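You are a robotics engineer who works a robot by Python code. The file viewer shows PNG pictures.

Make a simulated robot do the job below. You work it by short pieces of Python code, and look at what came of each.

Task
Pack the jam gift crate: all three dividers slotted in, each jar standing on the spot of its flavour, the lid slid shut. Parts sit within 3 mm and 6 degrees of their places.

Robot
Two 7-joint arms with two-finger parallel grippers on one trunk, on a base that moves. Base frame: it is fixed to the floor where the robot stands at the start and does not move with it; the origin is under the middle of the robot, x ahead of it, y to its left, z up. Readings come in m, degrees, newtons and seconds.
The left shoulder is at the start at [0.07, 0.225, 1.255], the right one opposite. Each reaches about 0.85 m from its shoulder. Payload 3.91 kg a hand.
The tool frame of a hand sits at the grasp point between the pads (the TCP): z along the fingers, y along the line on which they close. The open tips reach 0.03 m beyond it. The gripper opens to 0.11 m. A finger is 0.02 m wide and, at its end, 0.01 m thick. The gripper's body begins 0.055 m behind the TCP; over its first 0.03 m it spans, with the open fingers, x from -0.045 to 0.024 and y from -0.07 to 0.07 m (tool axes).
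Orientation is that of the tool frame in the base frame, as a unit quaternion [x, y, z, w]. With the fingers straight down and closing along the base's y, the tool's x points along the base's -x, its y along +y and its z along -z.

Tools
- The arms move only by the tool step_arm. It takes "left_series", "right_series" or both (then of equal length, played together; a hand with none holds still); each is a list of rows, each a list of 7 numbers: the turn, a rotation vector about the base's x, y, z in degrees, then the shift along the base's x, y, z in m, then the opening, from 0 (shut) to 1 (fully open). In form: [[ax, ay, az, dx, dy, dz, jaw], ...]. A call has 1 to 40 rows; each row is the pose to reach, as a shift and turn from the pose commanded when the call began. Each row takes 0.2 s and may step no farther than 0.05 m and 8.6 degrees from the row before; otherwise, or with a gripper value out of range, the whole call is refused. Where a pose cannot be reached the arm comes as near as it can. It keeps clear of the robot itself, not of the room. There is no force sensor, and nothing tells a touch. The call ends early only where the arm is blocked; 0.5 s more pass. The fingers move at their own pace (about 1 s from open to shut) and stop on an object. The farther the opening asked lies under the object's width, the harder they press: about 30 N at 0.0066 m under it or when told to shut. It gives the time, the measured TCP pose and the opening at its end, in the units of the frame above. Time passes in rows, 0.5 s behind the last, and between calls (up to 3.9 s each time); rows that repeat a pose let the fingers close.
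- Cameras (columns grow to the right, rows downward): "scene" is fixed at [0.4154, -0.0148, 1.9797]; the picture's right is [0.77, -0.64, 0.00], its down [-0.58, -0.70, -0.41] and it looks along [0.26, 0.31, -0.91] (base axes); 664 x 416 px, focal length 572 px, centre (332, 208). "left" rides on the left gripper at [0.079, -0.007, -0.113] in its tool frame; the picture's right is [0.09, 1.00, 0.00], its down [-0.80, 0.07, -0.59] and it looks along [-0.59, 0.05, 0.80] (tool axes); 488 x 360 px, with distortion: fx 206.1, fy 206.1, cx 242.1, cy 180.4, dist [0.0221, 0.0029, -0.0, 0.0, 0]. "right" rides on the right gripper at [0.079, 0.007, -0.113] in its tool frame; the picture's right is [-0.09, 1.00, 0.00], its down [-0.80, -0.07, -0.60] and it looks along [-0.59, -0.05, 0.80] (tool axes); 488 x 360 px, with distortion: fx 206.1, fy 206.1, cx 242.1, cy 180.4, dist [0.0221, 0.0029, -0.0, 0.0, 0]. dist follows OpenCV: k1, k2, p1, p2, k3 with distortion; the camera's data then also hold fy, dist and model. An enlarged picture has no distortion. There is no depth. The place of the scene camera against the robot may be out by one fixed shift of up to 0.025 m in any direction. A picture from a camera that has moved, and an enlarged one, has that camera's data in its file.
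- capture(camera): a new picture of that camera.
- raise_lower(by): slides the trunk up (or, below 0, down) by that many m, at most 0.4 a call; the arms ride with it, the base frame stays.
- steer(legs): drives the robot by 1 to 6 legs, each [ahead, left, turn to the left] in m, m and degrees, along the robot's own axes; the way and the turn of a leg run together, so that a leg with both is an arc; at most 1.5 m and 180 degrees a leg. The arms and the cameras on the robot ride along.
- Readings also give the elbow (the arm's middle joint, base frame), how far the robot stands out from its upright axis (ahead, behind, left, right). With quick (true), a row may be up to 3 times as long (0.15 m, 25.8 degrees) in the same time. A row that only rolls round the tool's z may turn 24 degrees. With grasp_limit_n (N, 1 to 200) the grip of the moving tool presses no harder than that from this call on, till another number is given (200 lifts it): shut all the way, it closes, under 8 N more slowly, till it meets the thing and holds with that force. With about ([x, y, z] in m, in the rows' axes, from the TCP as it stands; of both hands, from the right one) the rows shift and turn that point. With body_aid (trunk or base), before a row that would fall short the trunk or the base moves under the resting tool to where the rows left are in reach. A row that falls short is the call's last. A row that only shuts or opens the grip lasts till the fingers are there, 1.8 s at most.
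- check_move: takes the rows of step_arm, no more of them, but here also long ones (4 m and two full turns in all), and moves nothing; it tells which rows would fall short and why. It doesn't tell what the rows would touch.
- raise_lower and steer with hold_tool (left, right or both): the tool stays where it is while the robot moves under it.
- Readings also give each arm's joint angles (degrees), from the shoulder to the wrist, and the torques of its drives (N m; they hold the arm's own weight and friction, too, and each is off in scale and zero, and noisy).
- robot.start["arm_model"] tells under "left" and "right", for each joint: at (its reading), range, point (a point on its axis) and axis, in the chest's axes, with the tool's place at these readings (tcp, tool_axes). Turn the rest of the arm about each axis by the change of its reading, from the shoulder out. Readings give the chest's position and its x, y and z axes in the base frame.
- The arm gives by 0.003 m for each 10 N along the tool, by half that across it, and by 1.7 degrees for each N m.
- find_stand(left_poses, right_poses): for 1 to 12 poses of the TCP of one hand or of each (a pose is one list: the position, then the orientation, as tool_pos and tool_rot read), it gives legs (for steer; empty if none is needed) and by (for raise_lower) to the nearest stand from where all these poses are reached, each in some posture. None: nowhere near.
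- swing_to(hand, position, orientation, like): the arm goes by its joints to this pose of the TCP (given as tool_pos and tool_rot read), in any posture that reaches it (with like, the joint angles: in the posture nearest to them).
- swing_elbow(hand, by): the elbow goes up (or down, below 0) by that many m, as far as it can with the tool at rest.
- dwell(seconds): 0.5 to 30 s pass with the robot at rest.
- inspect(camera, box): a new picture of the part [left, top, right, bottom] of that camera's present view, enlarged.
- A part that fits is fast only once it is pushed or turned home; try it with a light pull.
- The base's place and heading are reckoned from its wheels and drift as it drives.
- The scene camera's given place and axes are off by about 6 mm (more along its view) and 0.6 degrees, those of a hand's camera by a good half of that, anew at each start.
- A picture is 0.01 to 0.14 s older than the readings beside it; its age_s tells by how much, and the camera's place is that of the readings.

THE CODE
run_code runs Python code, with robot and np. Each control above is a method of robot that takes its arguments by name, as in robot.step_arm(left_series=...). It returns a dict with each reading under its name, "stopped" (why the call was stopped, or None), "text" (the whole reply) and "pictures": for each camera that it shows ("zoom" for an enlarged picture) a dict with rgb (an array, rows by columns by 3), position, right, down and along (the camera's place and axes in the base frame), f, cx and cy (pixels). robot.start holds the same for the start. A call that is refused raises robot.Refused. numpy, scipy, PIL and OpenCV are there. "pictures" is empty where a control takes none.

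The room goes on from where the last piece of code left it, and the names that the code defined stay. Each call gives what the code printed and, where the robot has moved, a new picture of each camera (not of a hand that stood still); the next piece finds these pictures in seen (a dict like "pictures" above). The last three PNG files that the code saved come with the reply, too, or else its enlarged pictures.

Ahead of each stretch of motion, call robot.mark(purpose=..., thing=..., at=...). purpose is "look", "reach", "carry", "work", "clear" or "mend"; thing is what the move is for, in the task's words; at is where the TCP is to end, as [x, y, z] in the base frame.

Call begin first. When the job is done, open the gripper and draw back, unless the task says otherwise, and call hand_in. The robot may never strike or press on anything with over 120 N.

Request:
begin()

```text
The code runs in /workdir/runs/start0.
time: 0.0
left_tool_pos: [0.346, 0.3778, 1.1224]
left_tool_rot: [-0.001, 1.0, -0.001, 0.0]
left_grip_width: 0.11
left_joint angles: [8.4, 127.5, -1.5, 126.7, -71.6, 33.9, 129.1]
left_joint torques: [6.52, 9.59, 5.41, -4.27, -0.02, -0.03, -0.13]
left_elbow: [0.0623, 0.4649, 1.4378]
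right_tool_pos: [0.4389, -0.3311, 1.1184]
right_tool_rot: [0.0, 1.0, 0.001, 0.0]
right_grip_width: 0.11
right_joint angles: [-20.7, 134.7, 21.7, 111.7, -66.8, 35.4, 136.1]
right_joint torques: [11.38, 7.81, 5.41, -5.68, -0.07, -0.13, -0.09]
right_elbow: [0.1632, -0.4341, 1.4515]
trunk travel left (down, up): [-0.75, 0.19]
robot x, y, heading: [0.0011, 0.0022, -0.0]
stands out: [0.492, 0.265, 0.544, 0.513]
chest position: [0.0032, 0.0007, 1.2553]
chest axes: [[1.0, 0.0, -0.0029], [0.0, 1.0, -0.0002], [0.0029, 0.0002, 1.0]]
at 0 s; pictures: scene, right, left
```

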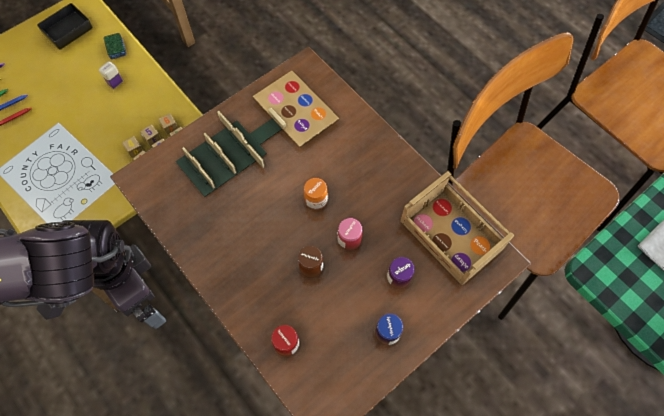

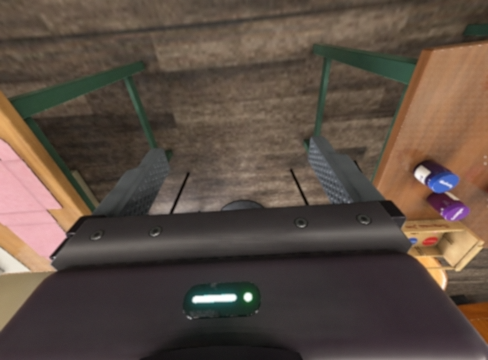

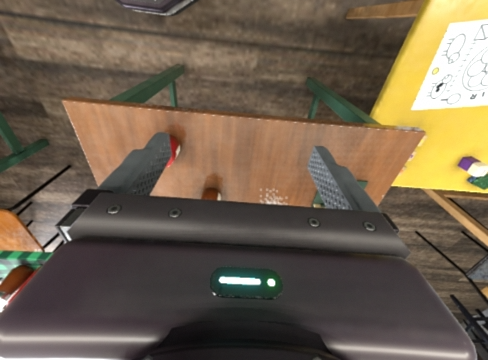

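```python
from PIL import Image
import cv2
print({k:(v if k not in('pictures','text') else None) for k,v in robot.start.items()})
for k,v in robot.start['pictures'].items(): print(k,{a:b for a,b in v.items() if a!='rgb'})
Z={}
def zoom(cam,box,name):
    r=robot.inspect(camera=cam,box=box)
    p=r['pictures']['zoom']; Z[name]=p
    Image.fromarray(p['rgb']).save(name+'.png')
    print(name,p['rgb'].shape,{a:b for a,b in p.items() if a!='rgb'})
    return p
zoom('scene',[390,165,530,290],'crate')
zoom('scene',[165,100,290,205],'rack')
zoom('scene',[240,60,350,155],'lid')
```

```text
{'stopped': None, 'text': None, 'time': 0.0, 'left_tool_pos': [0.346, 0.3778, 1.1224], 'left_tool_rot': [-0.001, 1.0, -0.001, 0.0], 'left_grip_width': 0.11, 'left_joint angles': [8.4, 127.5, -1.5, 126.7, -71.6, 33.9, 129.1], 'left_joint torques': [6.52, 9.59, 5.41, -4.27, -0.02, -0.03, -0.13], 'left_elbow': [0.0623, 0.4649, 1.4378], 'right_tool_pos': [0.4389, -0.3311, 1.1184], 'right_tool_rot': [0.0, 1.0, 0.001, 0.0], 'right_grip_width': 0.11, 'right_joint angles': [-20.7, 134.7, 21.7, 111.7, -66.8, 35.4, 136.1], 'right_joint torques': [11.38, 7.81, 5.41, -5.68, -0.07, -0.13, -0.09], 'right_elbow': [0.1632, -0.4341, 1.4515], 'trunk travel left (down, up)': [-0.75, 0.19], 'robot x, y, heading': [0.0011, 0.0022, -0.0], 'stands out': [0.492, 0.265, 0.544, 0.513], 'chest position': [0.0032, 0.0007, 1.2553], 'chest axes': [[1.0, 0.0, -0.0029], [0.0, 1.0, -0.0002], [0.0029, 0.0002, 1.0]], 'pictures': None, 'arm_model': {'left': {'at': [8.41, 127.5, -1.49, 126.69, -71.63, 33.87, 129.1], 'range': [[-66.0, 170.0], [-23.0, 147.0], [-147.0, 147.0], [2.0, 144.0], [-84.0, 84.0], [-115.0, 115.0], [-172.0, 172.0]], 'point': [[0.0664, 0.1547, 0.0004], [0.0664, 0.2247, 0.0004], [0.0583, 0.2961, 0.0546], [0.059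, 0.463, 0.1836], [0.3115, 0.3444, 0.1217], [0.3381, 0.3768, 0.0595], [0.3384, 0.3768, 0.0045]], 'axis': [[0.0, -1.0, -0.0002], [0.9888, 0.0, 0.1491], [0.0907, -0.7933, -0.6021], [0.0926, 0.6087, -0.788], [-0.5197, -0.6455, -0.5597], [-0.7769, 0.6297, -0.0048], [-0.0054, 0.0009, 1.0]], 'slides': [False, False, False, False, False, False, False], 'tcp': [0.3392, 0.3767, -0.1305], 'tool_axes': [[-1.0, -0.0012, -0.0054], [-0.0012, 1.0, -0.0009], [0.0054, -0.0009, -1.0]]}, 'right': {'at': [-20.74, 134.69, 21.71, 111.65, -66.78, 35.42, 136.13], 'range': [[-66.0, 170.0], [-23.0, 147.0], [-147.0, 147.0], [2.0, 144.0], [-84.0, 84.0], [-115.0, 115.0], [-172.0, 172.0]], 'point': [[0.0664, -0.1553, 0.0003], [0.0664, -0.2253, 0.0003], [0.0887, -0.2893, 0.0596], [0.1598, -0.4334, 0.1962], [0.4004, -0.301, 0.1174], [0.432, -0.3311, 0.0564], [0.4323, -0.3311, 0.0014]], 'axis': [[0.0, -1.0, -0.0002], [-0.9362, -0.0001, 0.3514], [0.2471, -0.7111, 0.6582], [-0.1143, 0.6532, 0.7485], [0.5847, -0.5649, 0.5822], [0.6931, 0.7209, 0.0034], [0.0048, 0.0002, -1.0]], 'slides': [False, False, False, False, False, False, False], 'tcp': [0.4329, -0.3311, -0.1336], 'tool_axes': [[-1.0, 0.0, -0.0048], [0.0, 1.0, 0.0002], [0.0048, 0.0002, -1.0]]}}}
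scene {'position': array([ 0.4154, -0.0148,  1.9797]), 'right': array([ 0.7712, -0.6365,  0.    ]), 'down': array([-0.5816, -0.7047, -0.4064]), 'along': array([ 0.2587,  0.3134, -0.9137]), 'f': 571.5, 'cx': 332.0, 'cy': 208.0, 'age_s': 0.09}
right {'position': array([ 0.3609, -0.3224,  1.2314]), 'right': array([ 0.0878,  0.9961, -0.0013]), 'down': array([ 0.8012, -0.0699,  0.5942]), 'along': array([ 0.5918, -0.0532, -0.8043]), 'f': 206.1, 'cx': 242.1, 'cy': 180.4, 'fy': 206.1, 'dist': array([ 0.0221,  0.0029, -0.    ,  0.    ,  0.    ]), 'model': 'radial', 'age_s': 0.052}
left {'position': array([0.2663, 0.3701, 1.2343]), 'right': array([-8.980e-02,  9.959e-01, -5.000e-04]), 'down': array([0.802 , 0.0726, 0.593 ]), 'along': array([ 0.5907,  0.0529, -0.8052]), 'f': 206.1, 'cx': 242.1, 'cy': 180.4, 'fy': 206.1, 'dist': array([ 0.0221,  0.0029, -0.    ,  0.    ,  0.    ]), 'model': 'radial', 'age_s': 0.041}
crate (416, 664, 3) {'position': array([ 0.4154, -0.0148,  1.9797]), 'right': array([ 0.7712, -0.6365,  0.    ]), 'down': array([-0.5816, -0.7047, -0.4064]), 'along': array([ 0.2587,  0.3134, -0.9137]), 'f': 1901.9, 'cx': -94.0, 'cy': 143.1, 'age_s': 0.09}
rack (416, 664, 3) {'position': array([ 0.4154, -0.0148,  1.9797]), 'right': array([ 0.7712, -0.6365,  0.    ]), 'down': array([-0.5816, -0.7047, -0.4064]), 'along': array([ 0.2587,  0.3134, -0.9137]), 'f': 2264.1, 'cx': 746.0, 'cy': 427.9, 'age_s': 0.09}
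lid (416, 664, 3) {'position': array([ 0.4154, -0.0148,  1.9797]), 'right': array([ 0.7712, -0.6365,  0.    ]), 'down': array([-0.5816, -0.7047, -0.4064]), 'along': array([ 0.2587,  0.3134, -0.9137]), 'f': 2502.5, 'cx': 494.0, 'cy': 648.1, 'age_s': 0.09}
at 0 s; pictures: crate.png, rack.png, lid.png
```

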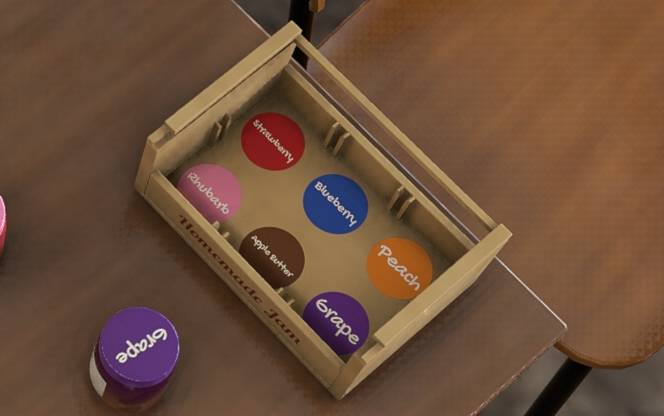

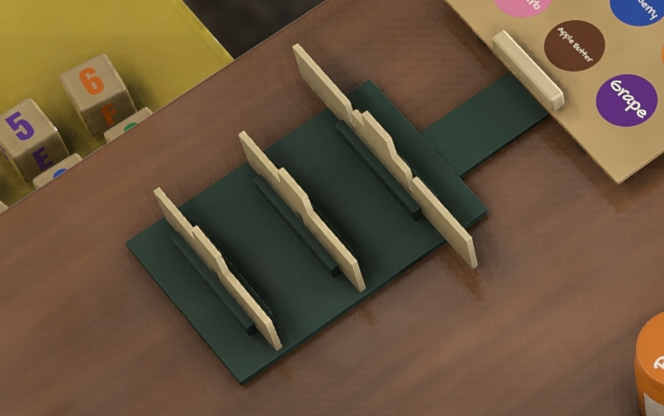

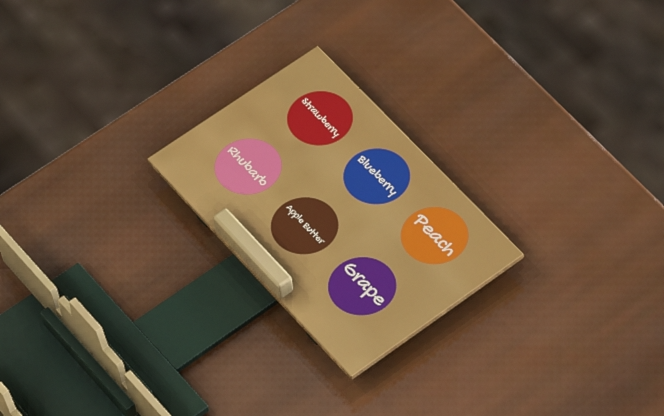

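```python
zoom('scene',[400,165,510,234],'crateA')
zoom('scene',[410,220,520,289],'crateB')
zoom('scene',[170,105,280,174],'rackA')
```

```text
crateA (416, 664, 3) {'position': array([ 0.4154, -0.0148,  1.9797]), 'right': array([ 0.7712, -0.6365,  0.    ]), 'down': array([-0.5816, -0.7047, -0.4064]), 'along': array([ 0.2587,  0.3134, -0.9137]), 'f': 3445.4, 'cx': -409.6, 'cy': 259.2, 'age_s': 0.09}
crateB (416, 664, 3) {'position': array([ 0.4154, -0.0148,  1.9797]), 'right': array([ 0.7712, -0.6365,  0.    ]), 'down': array([-0.5816, -0.7047, -0.4064]), 'along': array([ 0.2587,  0.3134, -0.9137]), 'f': 3445.4, 'cx': -469.9, 'cy': -72.3, 'age_s': 0.09}
rackA (416, 664, 3) {'position': array([ 0.4154, -0.0148,  1.9797]), 'right': array([ 0.7712, -0.6365,  0.    ]), 'down': array([-0.5816, -0.7047, -0.4064]), 'along': array([ 0.2587,  0.3134, -0.9137]), 'f': 3445.4, 'cx': 977.1, 'cy': 621.0, 'age_s': 0.09}
at 0 s; pictures: crateA.png, crateB.png, rackA.png
```

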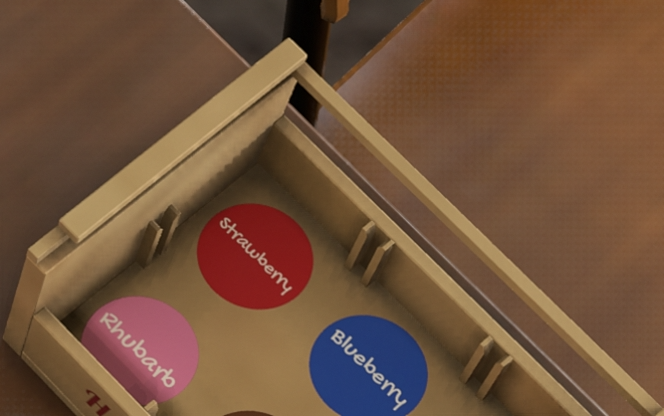

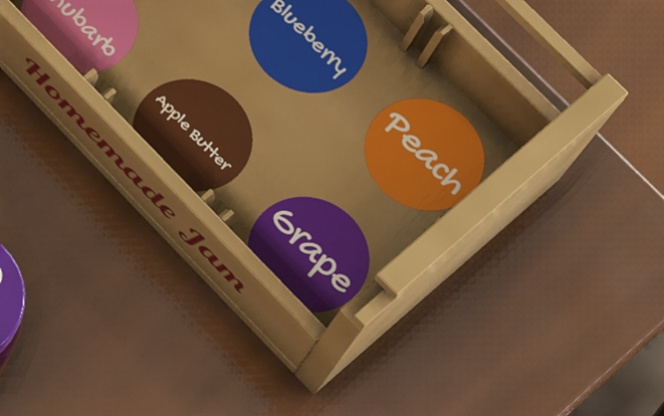

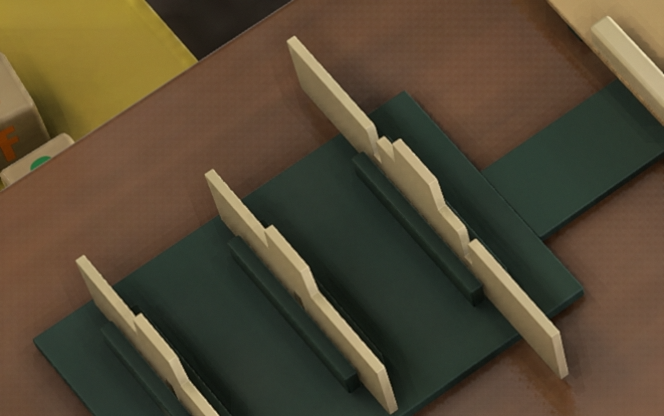

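```python
zoom('scene',[275,170,435,290],'jars1')
zoom('scene',[260,300,420,370],'jars2')
zoom('right',[380,140,488,290],'r1')
```

```text
jars1 (416, 664, 3) {'position': array([ 0.4154, -0.0148,  1.9797]), 'right': array([ 0.7712, -0.6365,  0.    ]), 'down': array([-0.5816, -0.7047, -0.4064]), 'along': array([ 0.2587,  0.3134, -0.9137]), 'f': 1981.1, 'cx': 252.3, 'cy': 131.7, 'age_s': 0.09}
jars2 (416, 664, 3) {'position': array([ 0.4154, -0.0148,  1.9797]), 'right': array([ 0.7712, -0.6365,  0.    ]), 'down': array([-0.5816, -0.7047, -0.4064]), 'along': array([ 0.2587,  0.3134, -0.9137]), 'f': 2371.6, 'cx': 298.8, 'cy': -319.1, 'age_s': 0.09}
r1 (360, 488, 3) {'position': array([ 0.3609, -0.3224,  1.2314]), 'right': array([ 0.0878,  0.9961, -0.0013]), 'down': array([ 0.8012, -0.0699,  0.5942]), 'along': array([ 0.5918, -0.0532, -0.8043]), 'f': 501.5, 'cx': -101.1, 'cy': 97.2, 'age_s': 0.052}
at 0 s; pictures: jars1.png, jars2.png, r1.png
```

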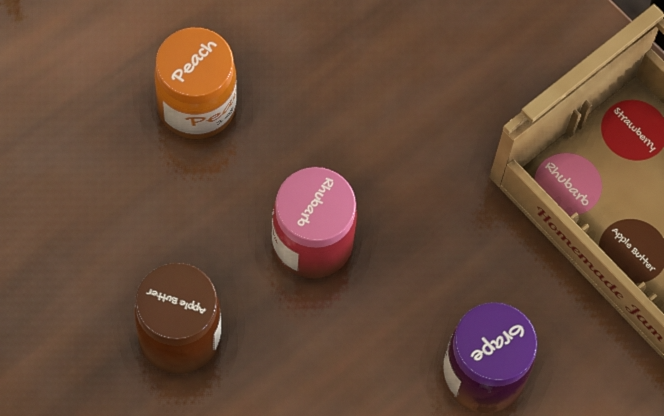

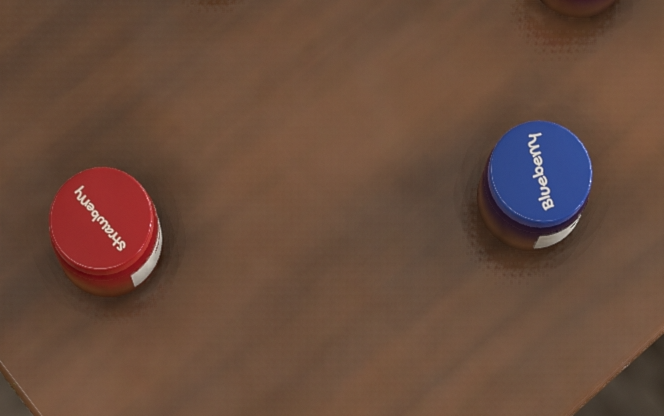

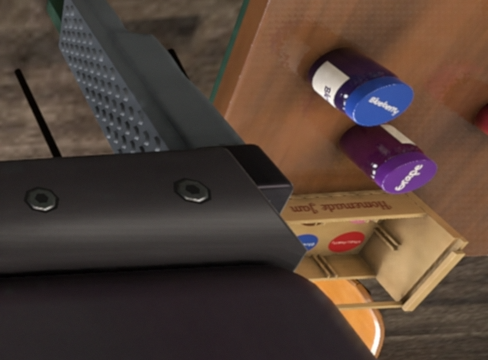

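```python
from scipy.spatial.transform import Rotation as Rot
from scipy.optimize import least_squares
np.set_printoptions(precision=4,suppress=True,linewidth=160)
def axes(p):
    M=np.array([p['right'],p['down'],p['along']],float)
    U,S,Vt=np.linalg.svd(M); return U@Vt
def ray(p,u,v):
    x=(u-p['cx'])/p['f']; y=(v-p['cy'])/p.get('fy',p['f'])
    if 'dist' in p and p['dist'] is not None:
        k1,k2=p['dist'][:2]; xd,yd=x,y
        for i in range(20):
            r2=x*x+y*y; s=1+k1*r2+k2*r2*r2; x=xd/s;y=yd/s
    d=axes(p).T@np.array([x,y,1.]); return np.array(p['position'],float),d/np.linalg.norm(d)
def proj(p,P):
    P=np.atleast_2d(np.array(P,float)); c=(P-p['position'])@axes(p).T
    x=c[:,0]/c[:,2];y=c[:,1]/c[:,2]
    if 'dist' in p and p['dist'] is not None:
        k1,k2=p['dist'][:2]; r2=x*x+y*y; s=1+k1*r2+k2*r2*r2;x=x*s;y=y*s
    return np.c_[p['cx']+p['f']*x,p['cy']+p.get('fy',p['f'])*y]
def onz(p,u,v,z):
    o,d=ray(p,u,v); return o+d*(z-o[2])/d[2]
def tri(*obs):
    A=np.zeros((3,3));b=np.zeros(3);rs=[]
    for p,u,v in obs:
        o,d=ray(p,u,v);M=np.eye(3)-np.outer(d,d);A+=M;b+=M@o;rs.append((o,M))
    X=np.linalg.solve(A,b); return X,[round(float(np.linalg.norm(M@(X-o))),4) for o,M in rs]
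S0=robot.start['pictures']['scene'];L0=robot.start['pictures']['left'];R0=robot.start['pictures']['right']
print('near left',tri((S0,111,177),(L0,424,131)))
print('near right',tri((R0,421,51),(L0,62,99)))
print('blue top',tri((Z['jars2'],539,173),(Z['r1'],381,101)))
print('grape top',tri((Z['jars1'],494,344),(Z['r1'],408,175)))
print('straw spot',tri((Z['crateA'],255,256),(Z['r1'],345,243)))
print('crate corner',tri((Z['crateA'],290,39),(Z['r1'],412,311)))
zoom('left',[40,70,240,220],'l1')
zoom('left',[290,90,488,240],'l2')
zoom('right',[400,200,488,290],'r2')
```

```text
near left (array([0.4054, 0.7565, 0.8284]), [0.0006, 0.0006])
near right (array([0.4277, 0.0021, 0.7743]), [0.0022, 0.0022])
blue top (array([0.6649, 0.0954, 0.8642]), [0.0092, 0.0092])
grape top (array([0.7621, 0.1657, 0.8668]), [0.0106, 0.0106])
straw spot (array([0.9474, 0.222 , 0.8117]), [0.0126, 0.0126])
crate corner (array([0.9799, 0.2592, 0.8906]), [0.0115, 0.0115])
l1 (360, 488, 3) {'position': array([0.2663, 0.3701, 1.2343]), 'right': array([-0.0898,  0.9959, -0.0005]), 'down': array([0.802 , 0.0726, 0.593 ]), 'along': array([ 0.5907,  0.0529, -0.8052]), 'f': 496.4, 'cx': 484.2, 'cy': 264.2, 'age_s': 0.041}
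l2 (360, 488, 3) {'position': array([0.2663, 0.3701, 1.2343]), 'right': array([-0.0898,  0.9959, -0.0005]), 'down': array([0.802 , 0.0726, 0.593 ]), 'along': array([ 0.5907,  0.0529, -0.8052]), 'f': 496.4, 'cx': -95.1, 'cy': 216.5, 'age_s': 0.041}
r2 (360, 488, 3) {'position': array([ 0.3609, -0.3224,  1.2314]), 'right': array([ 0.0878,  0.9961, -0.0013]), 'down': array([ 0.8012, -0.0699,  0.5942]), 'along': array([ 0.5918, -0.0532, -0.8043]), 'f': 837.8, 'cx': -496.0, 'cy': -77.2, 'age_s': 0.052}
at 0 s; pictures: l1.png, l2.png, r2.png
```

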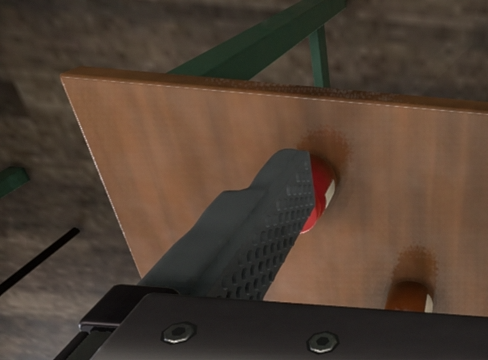

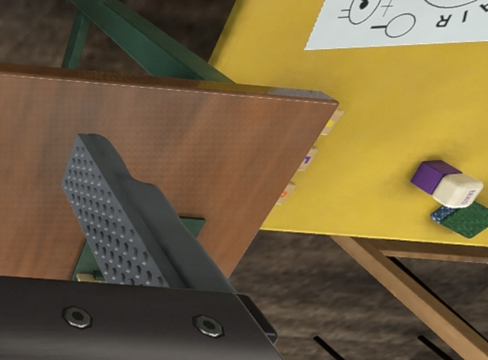

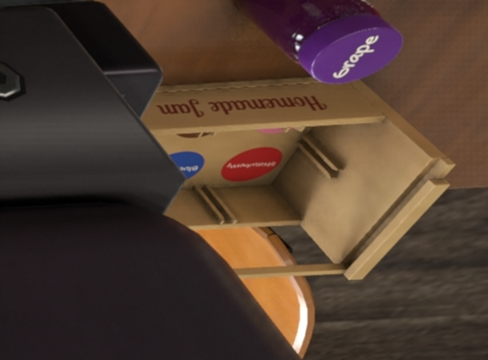

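```python
zoom('right',[400,20,488,90],'r3')
zoom('scene',[90,150,150,200],'tc1')
for z in (0.77,0.78,0.79,0.80):
    print(z,'NR',onz(Z['l1'],61,76,z),onz(R0,421,51,z),'NL',onz(Z['l2'],339,103,z),onz(S0,111,177,z),'FL',onz(S0,310,47,z),'FR',onz(Z['crate'],567,326,z))
zt=0.78
for n,p,u,v in [('straw','crate',273,141),('blue','crate',335.5,203.5),('peach','crate',400,268),('rhub','crate',209,193),('apple','crate',271,257),('grape','crate',336,323)]:
    print(n,onz(Z[p],u,v,zt+0.008))
for n,p,u,v in [('straw','jars2',102.5,218),('blue','jars2',539,173),('peach','jars1',195,62),('rhub','jars1',316,204),('apple','jars1',177,301),('grape','jars1',494,344)]:
    print('jar',n,onz(Z[p],u,v,zt+0.08))
for u,v in [(318,46),(148,159),(354,378),(524,255)]: print('lid',onz(Z['lid'],u,v,zt+0.02))
for u,v in [(127,243),(369,80),(487,214),(242,382)]: print('rack',onz(Z['rack'],u,v,zt+0.005))
```

```text
r3 (360, 488, 3) {'position': array([ 0.3609, -0.3224,  1.2314]), 'right': array([ 0.0878,  0.9961, -0.0013]), 'down': array([ 0.8012, -0.0699,  0.5942]), 'along': array([ 0.5918, -0.0532, -0.8043]), 'f': 1073.6, 'cx': -772.0, 'cy': 812.4, 'age_s': 0.052}
tc1 (416, 664, 3) {'position': array([ 0.4154, -0.0148,  1.9797]), 'right': array([ 0.7712, -0.6365,  0.    ]), 'down': array([-0.5816, -0.7047, -0.4064]), 'along': array([ 0.2587,  0.3134, -0.9137]), 'f': 4754.7, 'cx': 2095.8, 'cy': 482.6, 'age_s': 0.09}
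0.77 NR [ 0.4301 -0.0014  0.77  ] [0.4306 0.0058 0.77  ] NL [0.4285 0.8176 0.77  ] [0.4045 0.7962 0.77  ] FL [1.01   0.7972 0.77  ] FR [1.0132 0.0162 0.77  ]
0.78 NR [0.4265 0.0066 0.78  ] [ 0.429  -0.0014  0.78  ] NL [0.425 0.808 0.78 ] [0.4046 0.7895 0.78  ] FL [1.0051 0.7905 0.78  ] FR [1.0082 0.0159 0.78  ]
0.79 NR [0.423  0.0146 0.79  ] [ 0.4275 -0.0085  0.79  ] NL [0.4215 0.7984 0.79  ] [0.4047 0.7828 0.79  ] FL [1.0002 0.7837 0.79  ] FR [1.0033 0.0157 0.79  ]
0.8 NR [0.4195 0.0226 0.8   ] [ 0.426  -0.0156  0.8   ] NL [0.418  0.7887 0.8   ] [0.4048 0.7761 0.8   ] FL [0.9953 0.777  0.8   ] FR [0.9983 0.0154 0.8   ]
straw [0.948  0.2349 0.788 ]
blue [0.9483 0.1746 0.788 ]
peach [0.9487 0.1142 0.788 ]
rhub [0.8876 0.2347 0.788 ]
apple [0.8878 0.1746 0.788 ]
grape [0.8886 0.1139 0.788 ]
jar straw [0.4857 0.2151 0.86  ]
jar blue [0.6579 0.1004 0.86  ]
jar peach [0.7352 0.4292 0.86  ]
jar rhub [0.7317 0.3074 0.86  ]
jar apple [0.6275 0.3127 0.86  ]
jar grape [0.7552 0.1726 0.86  ]
lid [0.9133 0.7482 0.8   ]
lid [0.7912 0.7476 0.8   ]
lid [0.7929 0.5617 0.8   ]
lid [0.9141 0.5633 0.8   ]
rack [0.5448 0.7247 0.785 ]
rack [0.7237 0.7258 0.785 ]
rack [0.7231 0.6032 0.785 ]
rack [0.5458 0.6045 0.785 ]
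at 0 s; pictures: r3.png, tc1.png
```

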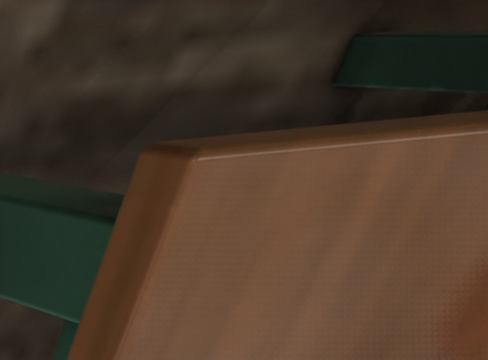

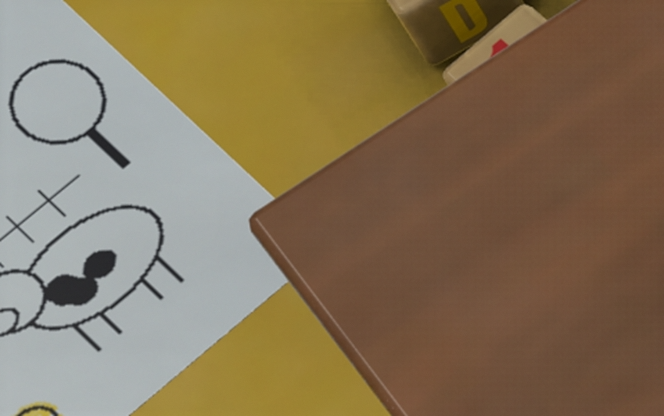

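```python
zoom('left',[80,0,360,140],'l3')
zoom('right',[290,0,488,150],'r4')
zoom('scene',[0,200,200,340],'rob')
qd=[0,1,0,0]
q90=(Rot.from_euler('z',90,degrees=True)*Rot.from_quat(qd)).as_quat().tolist()
qm90=(Rot.from_euler('z',-90,degrees=True)*Rot.from_quat(qd)).as_quat().tolist()
for name,kw in [('L crate',dict(left_poses=[[0.97,0.11,0.85]+qd,[0.97,0.23,0.95]+qd])),
   ('L all',dict(left_poses=[[0.97,0.11,0.85]+qd,[0.97,0.23,0.95]+qd,[0.7,0.67,0.83]+q90,[0.6,0.67,0.83]+q90,[0.82,0.66,0.81]+q90])),
   ('R crate',dict(right_poses=[[0.97,0.11,0.85]+qd,[0.97,0.23,0.95]+qd,[0.5,0.21,0.85]+qd]))]:
    r=robot.find_stand(**kw); print(name,r['text'])
```

```text
l3 (360, 488, 3) {'position': array([0.2663, 0.3701, 1.2343]), 'right': array([-0.0898,  0.9959, -0.0005]), 'down': array([0.802 , 0.0726, 0.593 ]), 'along': array([ 0.5907,  0.0529, -0.8052]), 'f': 363.5, 'cx': 281.6, 'cy': 314.5, 'age_s': 0.041}
r4 (360, 488, 3) {'position': array([ 0.3609, -0.3224,  1.2314]), 'right': array([ 0.0878,  0.9961, -0.0013]), 'down': array([ 0.8012, -0.0699,  0.5942]), 'along': array([ 0.5918, -0.0532, -0.8043]), 'f': 502.0, 'cx': -101.7, 'cy': 431.1, 'age_s': 0.052}
rob (416, 664, 3) {'position': array([ 0.4154, -0.0148,  1.9797]), 'right': array([ 0.7712, -0.6365,  0.    ]), 'down': array([-0.5816, -0.7047, -0.4064]), 'along': array([ 0.2587,  0.3134, -0.9137]), 'f': 1698.1, 'cx': 986.5, 'cy': 23.8, 'age_s': 0.09}
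L crate legs: [[0.525, -0.3, 0.0]]
by: 0.0
L all legs: [[0.3, 0.375, 0.0], [0.0, 0.0, -60.0]]
by: -0.1
R crate legs: [[0.45, 0.375, 0.0]]
by: 0.1
at 0 s; pictures: scene, l3.png, r4.png, rob.png
```

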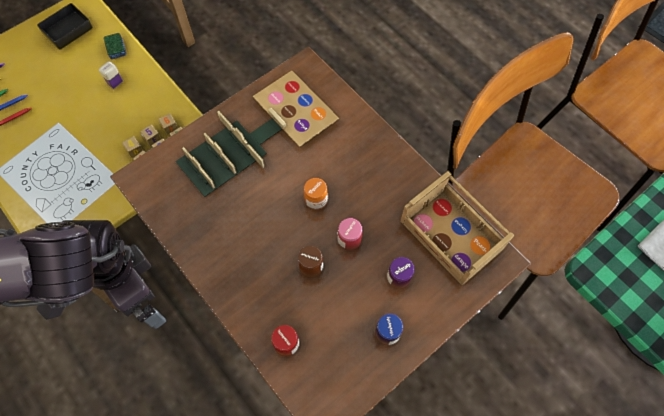

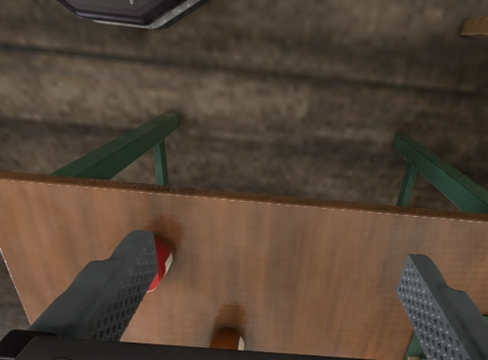

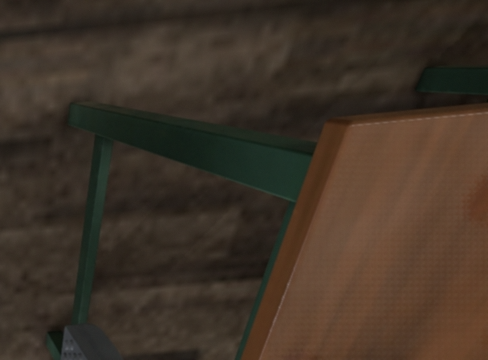

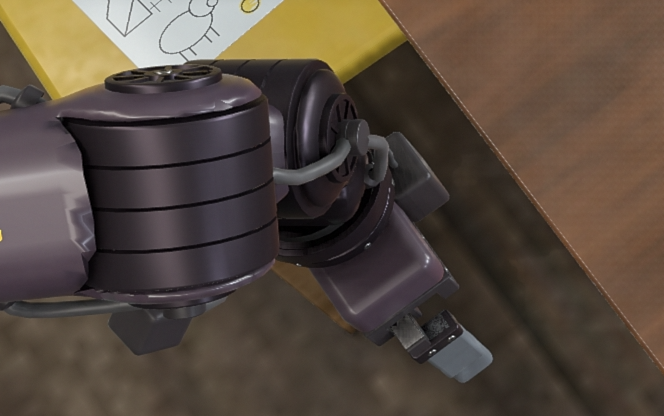

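```python
print('legs',onz(Z['l3'],180,115,0),onz(Z['l3'],397,135,0),onz(Z['r4'],72,104,0),onz(Z['r4'],425,70,0),'yellow leg',onz(Z['l3'],465,25,0))
for z in (0.1,0.2,0.3,0.4):
    print('base',z,[onz(Z['l3'],u,v,z)[:2] for u,v in [(58,0),(80,23),(152,29),(208,0)]])
print('yellow',[onz(S0,u,v,0.5) for u,v in [(203,112),(135,217),(112,228),(145,0)]])
print('left tips',onz(Z['rob'],470,375,1.0924))
print(proj(Z['rob'],[[0.346,0.3778-0.06,1.0924],[0.346,0.3778-0.065,1.0924]]))
AM=robot.start['arm_model']
def fk(hand,q):
    m=AM[hand]; R=np.eye(3); t=np.zeros(3); pts=[]
    for i in range(7):
        a=np.array(m['axis'][i]);a/=np.linalg.norm(a);p=np.array(m['point'][i])
        pts.append(R@p+t)
        Ri=Rot.from_rotvec(a*np.radians(q[i]-m['at'][i])).as_matrix()
        t=R@(p-Ri@p)+t; R=R@Ri
    return R@np.array(m['tcp'])+t, R@np.array(m['tool_axes']).T, pts
def ik(hand,P,Rm,chest,head=0,q0=None,margin=3):
    m=AM[hand]; Rz=Rot.from_euler('z',head,degrees=True).as_matrix()
    Pc=Rz.T@(np.array(P)-chest); Rc=Rz.T@Rm
    rg=np.array(m['range']); q0=np.array(m['at']) if q0 is None else np.array(q0)
    q0=np.clip(q0,rg[:,0]+margin+.1,rg[:,1]-margin-.1)
    def f(q):
        p,R,_=fk(hand,q); return np.r_[(p-Pc)*1000,Rot.from_matrix(R@Rc.T).as_rotvec()*300,(q-q0)*0.003]
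    s=least_squares(f,q0,bounds=(rg[:,0]+margin,rg[:,1]-margin),max_nfev=60)
    return s.x,np.linalg.norm(s.fun[:3]),np.degrees(np.linalg.norm(s.fun[3:6])/300)
def Rd(yaw=0,tilt=0,roll=0):
    # yaw about z; tilt>0: fingers lean toward base +x
    return (Rot.from_euler('x',roll,degrees=True)*Rot.from_euler('y',-tilt,degrees=True)*Rot.from_euler('z',yaw,degrees=True)*Rot.from_quat([0,1,0,0])).as_matrix()
for h in ('left','right'):
    p,R,pts=fk(h,AM[h]['at']); print(h,[np.linalg.norm(pts[i+1]-pts[i]).round(3) for i in range(6)])
for dz in (0.1,0,-0.1,-0.2):
  for x in (0.55,0.6,0.65,0.7,0.75):
    q,e,a=ik('left',[x,0.225,0.85],Rd(0),np.array([0,0,1.255+dz])); print(dz,x,q.round(0),round(e,1),round(a,1))
```

```text
legs [0.458  0.0804 0.    ] [0.453  0.7446 0.    ] [0.4643 0.0258 0.    ] [0.4684 0.7184 0.    ] yellow leg [0.1761 0.8507 0.    ]
base 0.1 [array([ 0.225 , -0.1657]), array([ 0.264 , -0.1239]), array([0.2599, 0.0494]), array([0.1932, 0.188 ])]
base 0.2 [array([ 0.2287, -0.1185]), array([ 0.2642, -0.0804]), array([0.2605, 0.0777]), array([0.1996, 0.2041])]
base 0.3 [array([ 0.2323, -0.0712]), array([ 0.2644, -0.0368]), array([0.261, 0.106]), array([0.2061, 0.2201])]
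base 0.4 [array([ 0.236, -0.024]), array([0.2646, 0.0067]), array([0.2616, 0.1343]), array([0.2125, 0.2362])]
yellow [array([0.7345, 0.9924, 0.5   ]), array([0.3892, 0.8243, 0.5   ]), array([0.322 , 0.8364, 0.5   ]), array([0.8366, 1.4888, 0.5   ])]
left tips [0.3299 0.3065 1.0924]
[[484.3641 339.1295]
 [489.5209 346.3631]]
left [np.float64(0.07), np.float64(0.09), np.float64(0.211), np.float64(0.286), np.float64(0.075), np.float64(0.055)]
right [np.float64(0.07), np.float64(0.09), np.float64(0.211), np.float64(0.286), np.float64(0.075), np.float64(0.055)]
0.1 0.55 [-63. 144.  19. 102. -24.   9. 150.] 141.5 10.2
0.1 0.6 [-63. 144.  20.  98. -24.  11. 148.] 163.7 12.1
0.1 0.65 [-63. 144.  22.  95. -24.  12. 147.] 188.3 14.1
0.1 0.7 [-63. 144.  23.  91. -24.  14. 146.] 215.3 16.3
0.1 0.75 [-63. 144.  24.  89. -23.  15. 146.] 244.2 18.5
0 0.55 [-63. 144.  29.  98. -36.  13. 149.] 73.0 7.6
0 0.6 [-63. 144.  29.  94. -35.  16. 147.] 97.3 10.1
0 0.65 [-63. 144.  30.  90. -34.  17. 145.] 124.0 12.7
0 0.7 [-63. 144.  30.  87. -33.  18. 144.] 152.8 15.4
0 0.75 [-63. 144.  31.  84. -31.  19. 143.] 183.6 18.1
-0.1 0.55 [-63. 144.  42.  93. -54.  19. 145.] 27.6 3.9
-0.1 0.6 [-63. 144.  42.  89. -52.  21. 142.] 52.3 7.3
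-0.1 0.65 [-63. 144.  41.  85. -49.  21. 140.] 79.2 10.8
-0.1 0.7 [-63. 144.  41.  82. -46.  22. 139.] 108.2 14.2
-0.1 0.75 [-63. 144.  40.  79. -43.  22. 138.] 139.1 17.6
-0.2 0.55 [-63. 144.  59.  86. -76.  22. 137.] 8.2 1.4
-0.2 0.6 [-63. 144.  57.  82. -72.  23. 134.] 32.4 5.4
-0.2 0.65 [-63. 144.  56.  78. -67.  23. 133.] 58.2 9.4
-0.2 0.7 [-63. 144.  54.  75. -62.  23. 132.] 85.6 13.5
-0.2 0.75 [-63. 144.  52.  73. -58.  23. 131.] 114.8 17.5
at 0 s; pictures: none, as the robot has not moved
```

```python
import time
rng=np.random.default_rng(0)
_A={h:(np.array(AM[h]['axis'])/np.linalg.norm(AM[h]['axis'],axis=1)[:,None],np.array(AM[h]['point']),np.array(AM[h]['at']),np.array(AM[h]['tcp']),np.array(AM[h]['tool_axes']).T,np.array(AM[h]['range'])) for h in AM}
def rodr(a,th):
    K=np.array([[0,-a[2],a[1]],[a[2],0,-a[0]],[-a[1],a[0],0]]);return np.eye(3)+np.sin(th)*K+(1-np.cos(th))*K@K
def fkj(hand,q):
    ax,pt,at,tcp,ta,rg=_A[hand];R=np.eye(3);t=np.zeros(3);P=[];W=[]
    for i in range(7):
        P.append(R@pt[i]+t);W.append(R@ax[i]);Ri=rodr(ax[i],np.radians(q[i]-at[i]));t=R@(pt[i]-Ri@pt[i])+t;R=R@Ri
    p=R@tcp+t;P=np.array(P);W=np.array(W)
    return p,R@ta,P,np.r_[np.cross(W,p-P).T,W.T]
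def ik(hand,P,Rm,chest,head=0,q0=None,margin=3,it=60):
    Rz=rodr([0,0,1],np.radians(head));Pc=Rz.T@(np.array(P)-chest);Rc=Rz.T@Rm
    rg=_A[hand][5];lo=rg[:,0]+margin;hi=rg[:,1]-margin
    q=np.clip(_A[hand][2] if q0 is None else np.array(q0,float),lo,hi)
    for k in range(it):
        p,R,_,J=fkj(hand,q);e=np.r_[Pc-p,0.3*Rot.from_matrix(Rc@R.T).as_rotvec()]
        if np.linalg.norm(e)<1e-4:break
        J=J.copy();J[3:]*=0.3
        for _ in range(3):
            dq=np.degrees(J.T@np.linalg.solve(J@J.T+4e-4*np.eye(6),e))
            bad=((q<=lo+1e-6)&(dq<0))|((q>=hi-1e-6)&(dq>0))
            if not bad.any():break
            J[:,bad]=0
        dq*=min(1,20/max(1e-9,np.abs(dq).max()));q=np.clip(q+dq,lo,hi)
    return q,np.linalg.norm(e[:3])*1000,np.degrees(np.linalg.norm(e[3:])/0.3)
def ikall(hand,P,Rm,chest,head=0,n=12,margin=3):
    rg=_A[hand][5];out=[]
    for i in range(n):
        q0=rng.uniform(rg[:,0],rg[:,1]) if i else None
        out.append(ik(hand,P,Rm,chest,head,q0,margin))
    out.sort(key=lambda r:r[1]+5*r[2]);return out
t=time.time()
for dz in (0.0,-0.1,-0.2,-0.3):
  for x in (0.5,0.55,0.6,0.65,0.7):
    q,e,a=ikall('left',[x,0.225,0.85],Rd(0),np.array([0,0,1.255+dz]))[0]; print(dz,x,q.round(0),round(e,1),round(a,1))
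print(time.time()-t)
```

```text
0.0 0.5 [ 103.  -20.  144.   83.   46.   18. -154.] 24.1 4.1
0.0 0.55 [ 101.   23. -143.   77.  -44.   20.  148.] 0.0 0.0
0.0 0.6 [ 71.  23. -80.  44. -79. -13. 108.] 0.0 0.0
0.0 0.65 [  83.   -4.  136.   24.   59.   38. -123.] 0.0 0.0
0.0 0.7 [ 67.   0.   0.   7.   0. -74.  -0.] 5.8 0.7
-0.1 0.5 [-63. 144.  43.  99. -56.  17. 149.] 5.3 0.8
-0.1 0.55 [ 105.   32. -124.   81.  -66.   17.  139.] 0.0 0.0
-0.1 0.6 [  36.    1.   -2.   76.    5. -112.   -3.] 0.0 0.0
-0.1 0.65 [ 102.  -10.  144.   47.   55.   42. -135.] 0.0 0.0
-0.1 0.7 [ 62.   1.   2.  32. -12. -94.  10.] 0.0 0.0
-0.2 0.5 [-54. 143.  50.  99. -69.  25. 146.] 0.0 0.0
-0.2 0.55 [ 112.   35. -115.   82.  -81.   20.  135.] 0.0 0.0
-0.2 0.6 [-63. 144.  57.  82. -72.  23. 134.] 32.4 5.4
-0.2 0.65 [ 105.  -10.  128.   37.   81.   37. -115.] 0.0 0.0
-0.2 0.7 [  96.   -3. -144.   11.  -81.   56.  106.] 24.2 3.0
-0.3 0.5 [ 135.   35. -126.   94.  -81.   35.  140.] 0.0 0.0
-0.3 0.55 [ 130.   28. -128.   79.  -81.   37.  133.] 0.0 0.0
-0.3 0.6 [ 125.   17. -134.   61.  -81.   44.  124.] 0.0 0.0
-0.3 0.65 [ 118.    6. -144.   39.  -81.   56.  114.] 5.3 1.2
-0.3 0.7 [  85.   -1.  -15.   21.   42. -112.  -37.] 0.1 0.0
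9.489927291870117
at 0 s; pictures: none, as the robot has not moved
```

```python
def big(p,name,box=None,s=2,pts=None,lines=None,grid=True,gain=1.0):
    im=p['rgb'];h,w=im.shape[:2]
    if box is None: box=[0,0,w,h]
    l,t,r,b=box
    c=cv2.resize(np.ascontiguousarray(im[t:b,l:r]),None,fx=s,fy=s,interpolation=cv2.INTER_CUBIC)
    if gain!=1: c=np.clip(c.astype(float)*gain,0,255).astype(np.uint8)
    T=lambda uv:(np.atleast_2d(uv)-[l,t])*s
    if grid:
        st=50 if s<=2 else (20 if s<=5 else 10)
        for x in range((l//st+1)*st,r,st):
            cv2.line(c,((x-l)*s,0),((x-l)*s,8),(255,255,255),1);cv2.putText(c,str(x),((x-l)*s-12,20),0,0.4,(255,255,255),1)
        for y in range((t//st+1)*st,b,st):
            cv2.line(c,(0,(y-t)*s),(8,(y-t)*s),(255,255,255),1);cv2.putText(c,str(y),(10,(y-t)*s+4),0,0.4,(255,255,255),1)
    if lines is not None:
        for L in lines:
            L=np.array(L,float);LL=np.concatenate([np.linspace(L[i],L[i+1],8) for i in range(len(L)-1)])
            uv=T(proj(p,LL))-0.5
            cv2.polylines(c,[np.round(uv*16).astype(np.int32)],False,(0,255,255),1,cv2.LINE_AA,4)
    if pts is not None:
        for u,v in T(proj(p,pts))-0.5: cv2.circle(c,(int(u*16),int(v*16)),40,(0,255,0),1,cv2.LINE_AA,4)
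    Image.fromarray(c).save(name+'.png')
big(Z['crateA'],'a',gain=1.3);big(Z['crateB'],'b',gain=1.3);big(Z['rackA'],'c',gain=1.3)
```

```text
at 0 s; pictures: a.png, b.png, c.png
```

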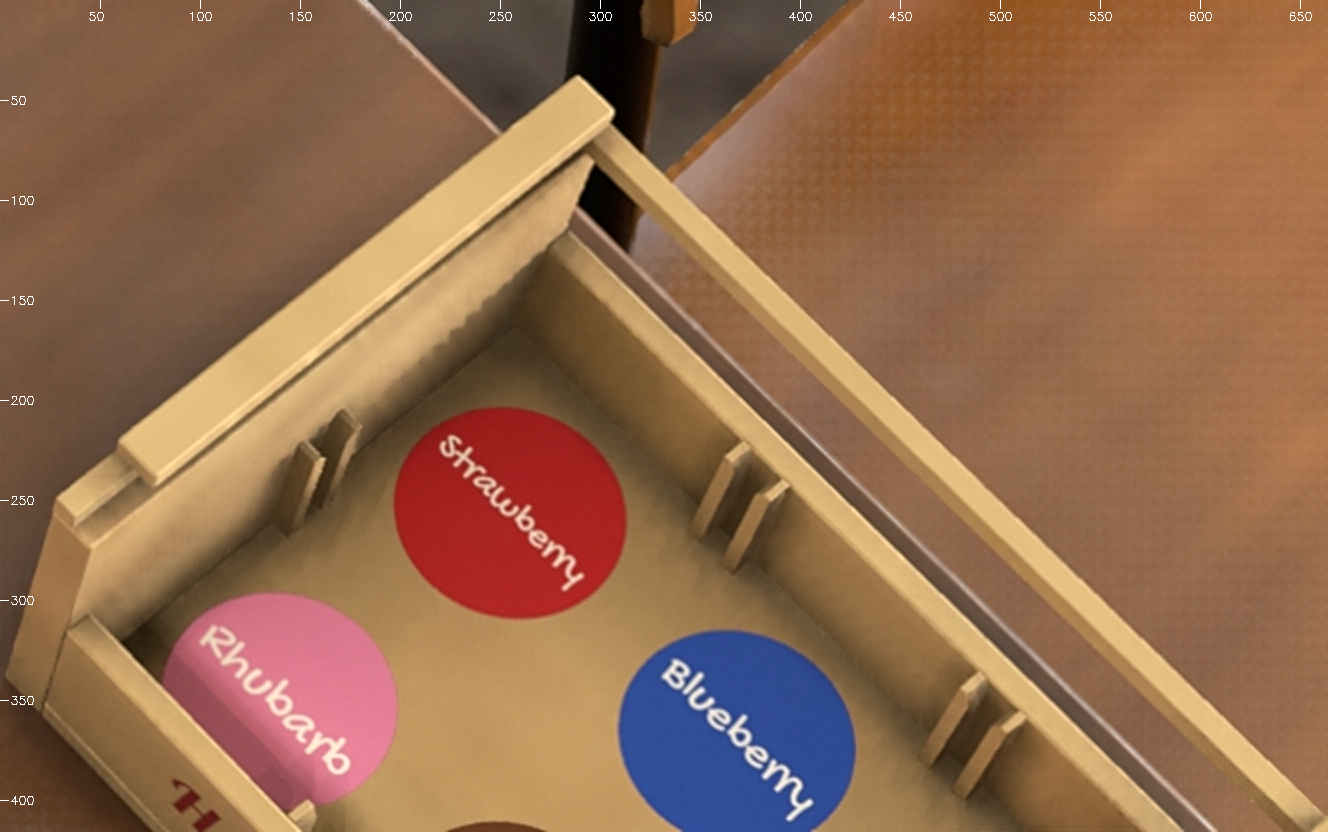

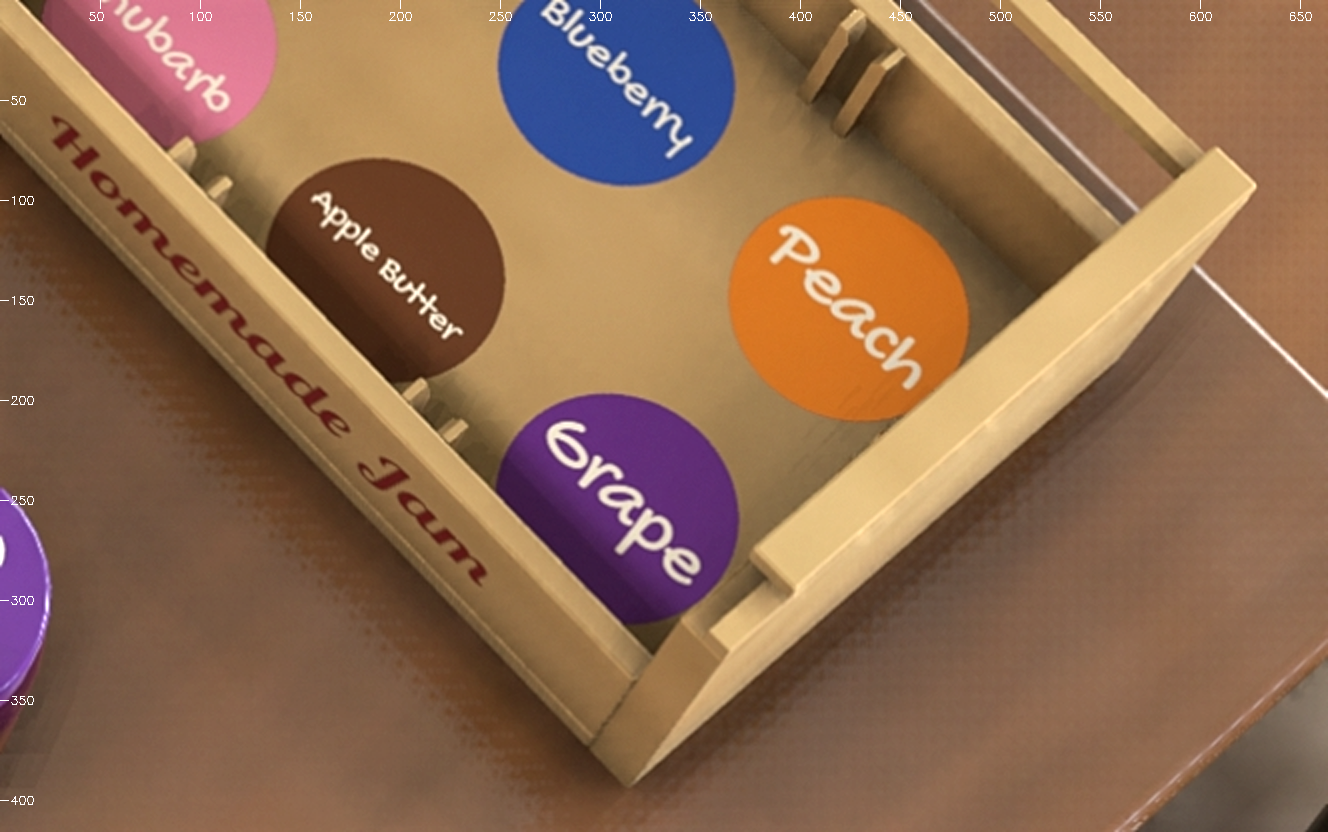

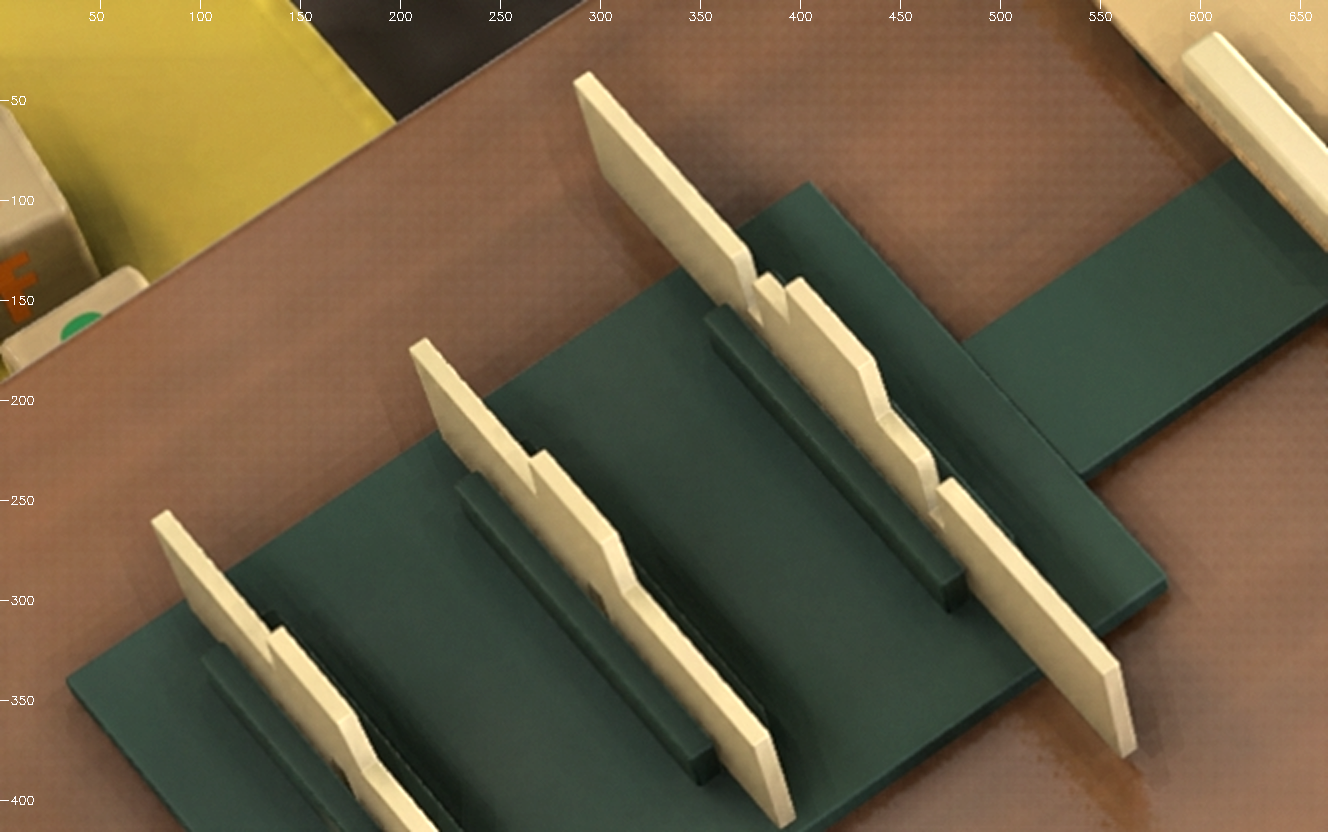

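```python
zt=0.772
def vert(p,bot,top,zb):
    B=onz(p,*bot,zb);o,d=ray(p,*top);s=((B-o)[:2]@d[:2])/(d[:2]@d[:2]);T=o+s*d;return B,T
def onx(p,u,v,x):
    o,d=ray(p,u,v); return o+d*(x-o[0])/d[0]
def ony(p,u,v,y):
    o,d=ray(p,u,v); return o+d*(y-o[1])/d[1]
h=lambda *a:tuple(np.array(a)/2)
A,B_,C=Z['crateA'],Z['crateB'],Z['rackA']
print('FR outer',vert(B_,h(630,787),h(726,654),zt))
print('FL outer',vert(A,h(6,677),h(56,499),zt))
x0=onz(B_,*h(630,787),zt)[0];x1=onz(A,*h(6,677),zt)[0]
for n,uv in dict(inbot=(588,746),walltop=(637,677),ledge=(683,617),ledge2=(705,641),step=(711,630)).items(): print('R',n,onx(B_,*h(*uv),x0))
for n,uv in dict(inbot=(45,710),walltop=(69,628),ledge=(91,547),ledge2=(73,527),step=(76,515)).items(): print('L',n,onx(A,*h(*uv),x1))
y0=onz(B_,*h(630,787),zt)[1];y1=onz(A,*h(6,677),zt)[1]
for n,uv in dict(lipbot=(792,593),liptop=(797,582),backtop=(1256,186),backbot=(1118,358)).items(): print('R',n,ony(B_,*h(*uv),y0))
for n,uv in dict(liptop=(119,442),backtop=(579,76)).items(): print('L',n,ony(A,*h(*uv),y1))
print('long div end',vert(C,h(1121,759),h(1105,671),zt+0.005), vert(C,h(1137,749),h(1120,661),zt+0.005))
print('short div end',vert(C,h(781,828),h(755,741),zt+0.005), vert(C,h(795,819),h(770,731),zt+0.005))
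xl=onz(C,*h(1121,759),zt+0.005)[0];xs=onz(C,*h(781,828),zt+0.005)[0]
for uv in [(574,82),(598,170),(735,259),(753,283),(760,325),(778,299),(787,327),(785,289),(859,368),(877,420),(921,463),(937,488),(930,514),(1105,671)]: print('long',uv,onx(C,*h(*uv),xl))
for uv in [(410,349),(443,440),(531,461),(536,493),(604,543),(625,596),(755,741),(588,585),(603,600)]: print('short',uv,onx(C,*h(*uv),xs))
print('rail',vert(C,h(700,786),h(693,762),zt+0.005),vert(C,h(950,613),h(945,587),zt+0.005))
J=Z['jars1'];print('jar')
big(J,'a',[130,10,400,290],4,gain=1.3)
zoom('scene',[245,95,310,150],'lidh');big(Z['lidh'],'b',gain=1.2)
zoom('scene',[170,140,250,200],'rackB');big(Z['rackB'],'c',gain=1.2)
```

```text
FR outer (array([0.859 , 0.0764, 0.772 ]), array([0.8589, 0.0766, 0.8516]))
FL outer (array([0.8572, 0.2743, 0.772 ]), array([0.8571, 0.2744, 0.8546]))
R inbot [0.859  0.0868 0.7708]
R walltop [0.859  0.0867 0.8131]
R ledge [0.859  0.0862 0.849 ]
R ledge2 [0.859  0.0808 0.8486]
R step [0.859  0.0811 0.8542]
L inbot [0.8572 0.2639 0.7751]
L walltop [0.8572 0.264  0.8144]
L ledge [0.8572 0.2645 0.8505]
L ledge2 [0.8572 0.2693 0.851 ]
L step [0.8572 0.2694 0.8561]
R lipbot [0.8716 0.0764 0.8608]
R liptop [0.8695 0.0764 0.871 ]
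R backtop [0.9814 0.0764 0.8713]
R backbot [0.9816 0.0764 0.7838]
L liptop [0.8716 0.2743 0.8591]
L backtop [0.9855 0.2743 0.8615]
long div end (array([0.6956, 0.5827, 0.777 ]), array([0.6963, 0.5823, 0.8126])) (array([0.6993, 0.5825, 0.777 ]), array([0.6999, 0.5822, 0.8127]))
short div end (array([0.6349, 0.6129, 0.777 ]), array([0.6355, 0.6127, 0.8127])) (array([0.6382, 0.6128, 0.777 ]), array([0.6389, 0.6125, 0.813 ]))
long (574, 82) [0.6956 0.7608 0.8081]
long (598, 170) [0.6956 0.7635 0.7725]
long (735, 259) [0.6956 0.7041 0.8114]
long (753, 283) [0.6956 0.6985 0.8094]
long (760, 325) [0.6956 0.7014 0.79  ]
long (778, 299) [0.6956 0.6882 0.8163]
long (787, 327) [0.6956 0.6878 0.8064]
long (785, 289) [0.6956 0.6832 0.8262]
long (859, 368) [0.6956 0.6579 0.8289]
long (877, 420) [0.6956 0.6562 0.8115]
long (921, 463) [0.6956 0.6407 0.8154]
long (937, 488) [0.6956 0.6363 0.8116]
long (930, 514) [0.6956 0.6429 0.7926]
long (1105, 671) [0.6956 0.5807 0.8159]
short (410, 349) [0.6349 0.7305 0.8073]
short (443, 440) [0.6349 0.7322 0.7701]
short (531, 461) [0.6349 0.682  0.8275]
short (536, 493) [0.6349 0.6862 0.8099]
short (604, 543) [0.6349 0.6569 0.8298]
short (625, 596) [0.6349 0.6557 0.8108]
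short (755, 741) [0.6349 0.6111 0.8157]
short (588, 585) [0.6349 0.6753 0.7884]
short (603, 600) [0.6349 0.6695 0.7902]
rail (array([0.6281, 0.6306, 0.777 ]), array([0.6283, 0.6305, 0.7869])) (array([0.689 , 0.6307, 0.777 ]), array([0.6893, 0.6306, 0.7873]))
jar
lidh (416, 664, 3) {'position': array([ 0.4154, -0.0148,  1.9797]), 'right': array([ 0.7712, -0.6365,  0.    ]), 'down': array([-0.5816, -0.7047, -0.4064]), 'along': array([ 0.2587,  0.3134, -0.9137]), 'f': 4322.4, 'cx': 744.2, 'cy': 854.7, 'age_s': 0.09}
rackB (416, 664, 3) {'position': array([ 0.4154, -0.0148,  1.9797]), 'right': array([ 0.7712, -0.6365,  0.    ]), 'down': array([-0.5816, -0.7047, -0.4064]), 'along': array([ 0.2587,  0.3134, -0.9137]), 'f': 3962.2, 'cx': 1177.9, 'cy': 471.5, 'age_s': 0.09}
at 0 s; pictures: b.png, rackB.png, c.png
```

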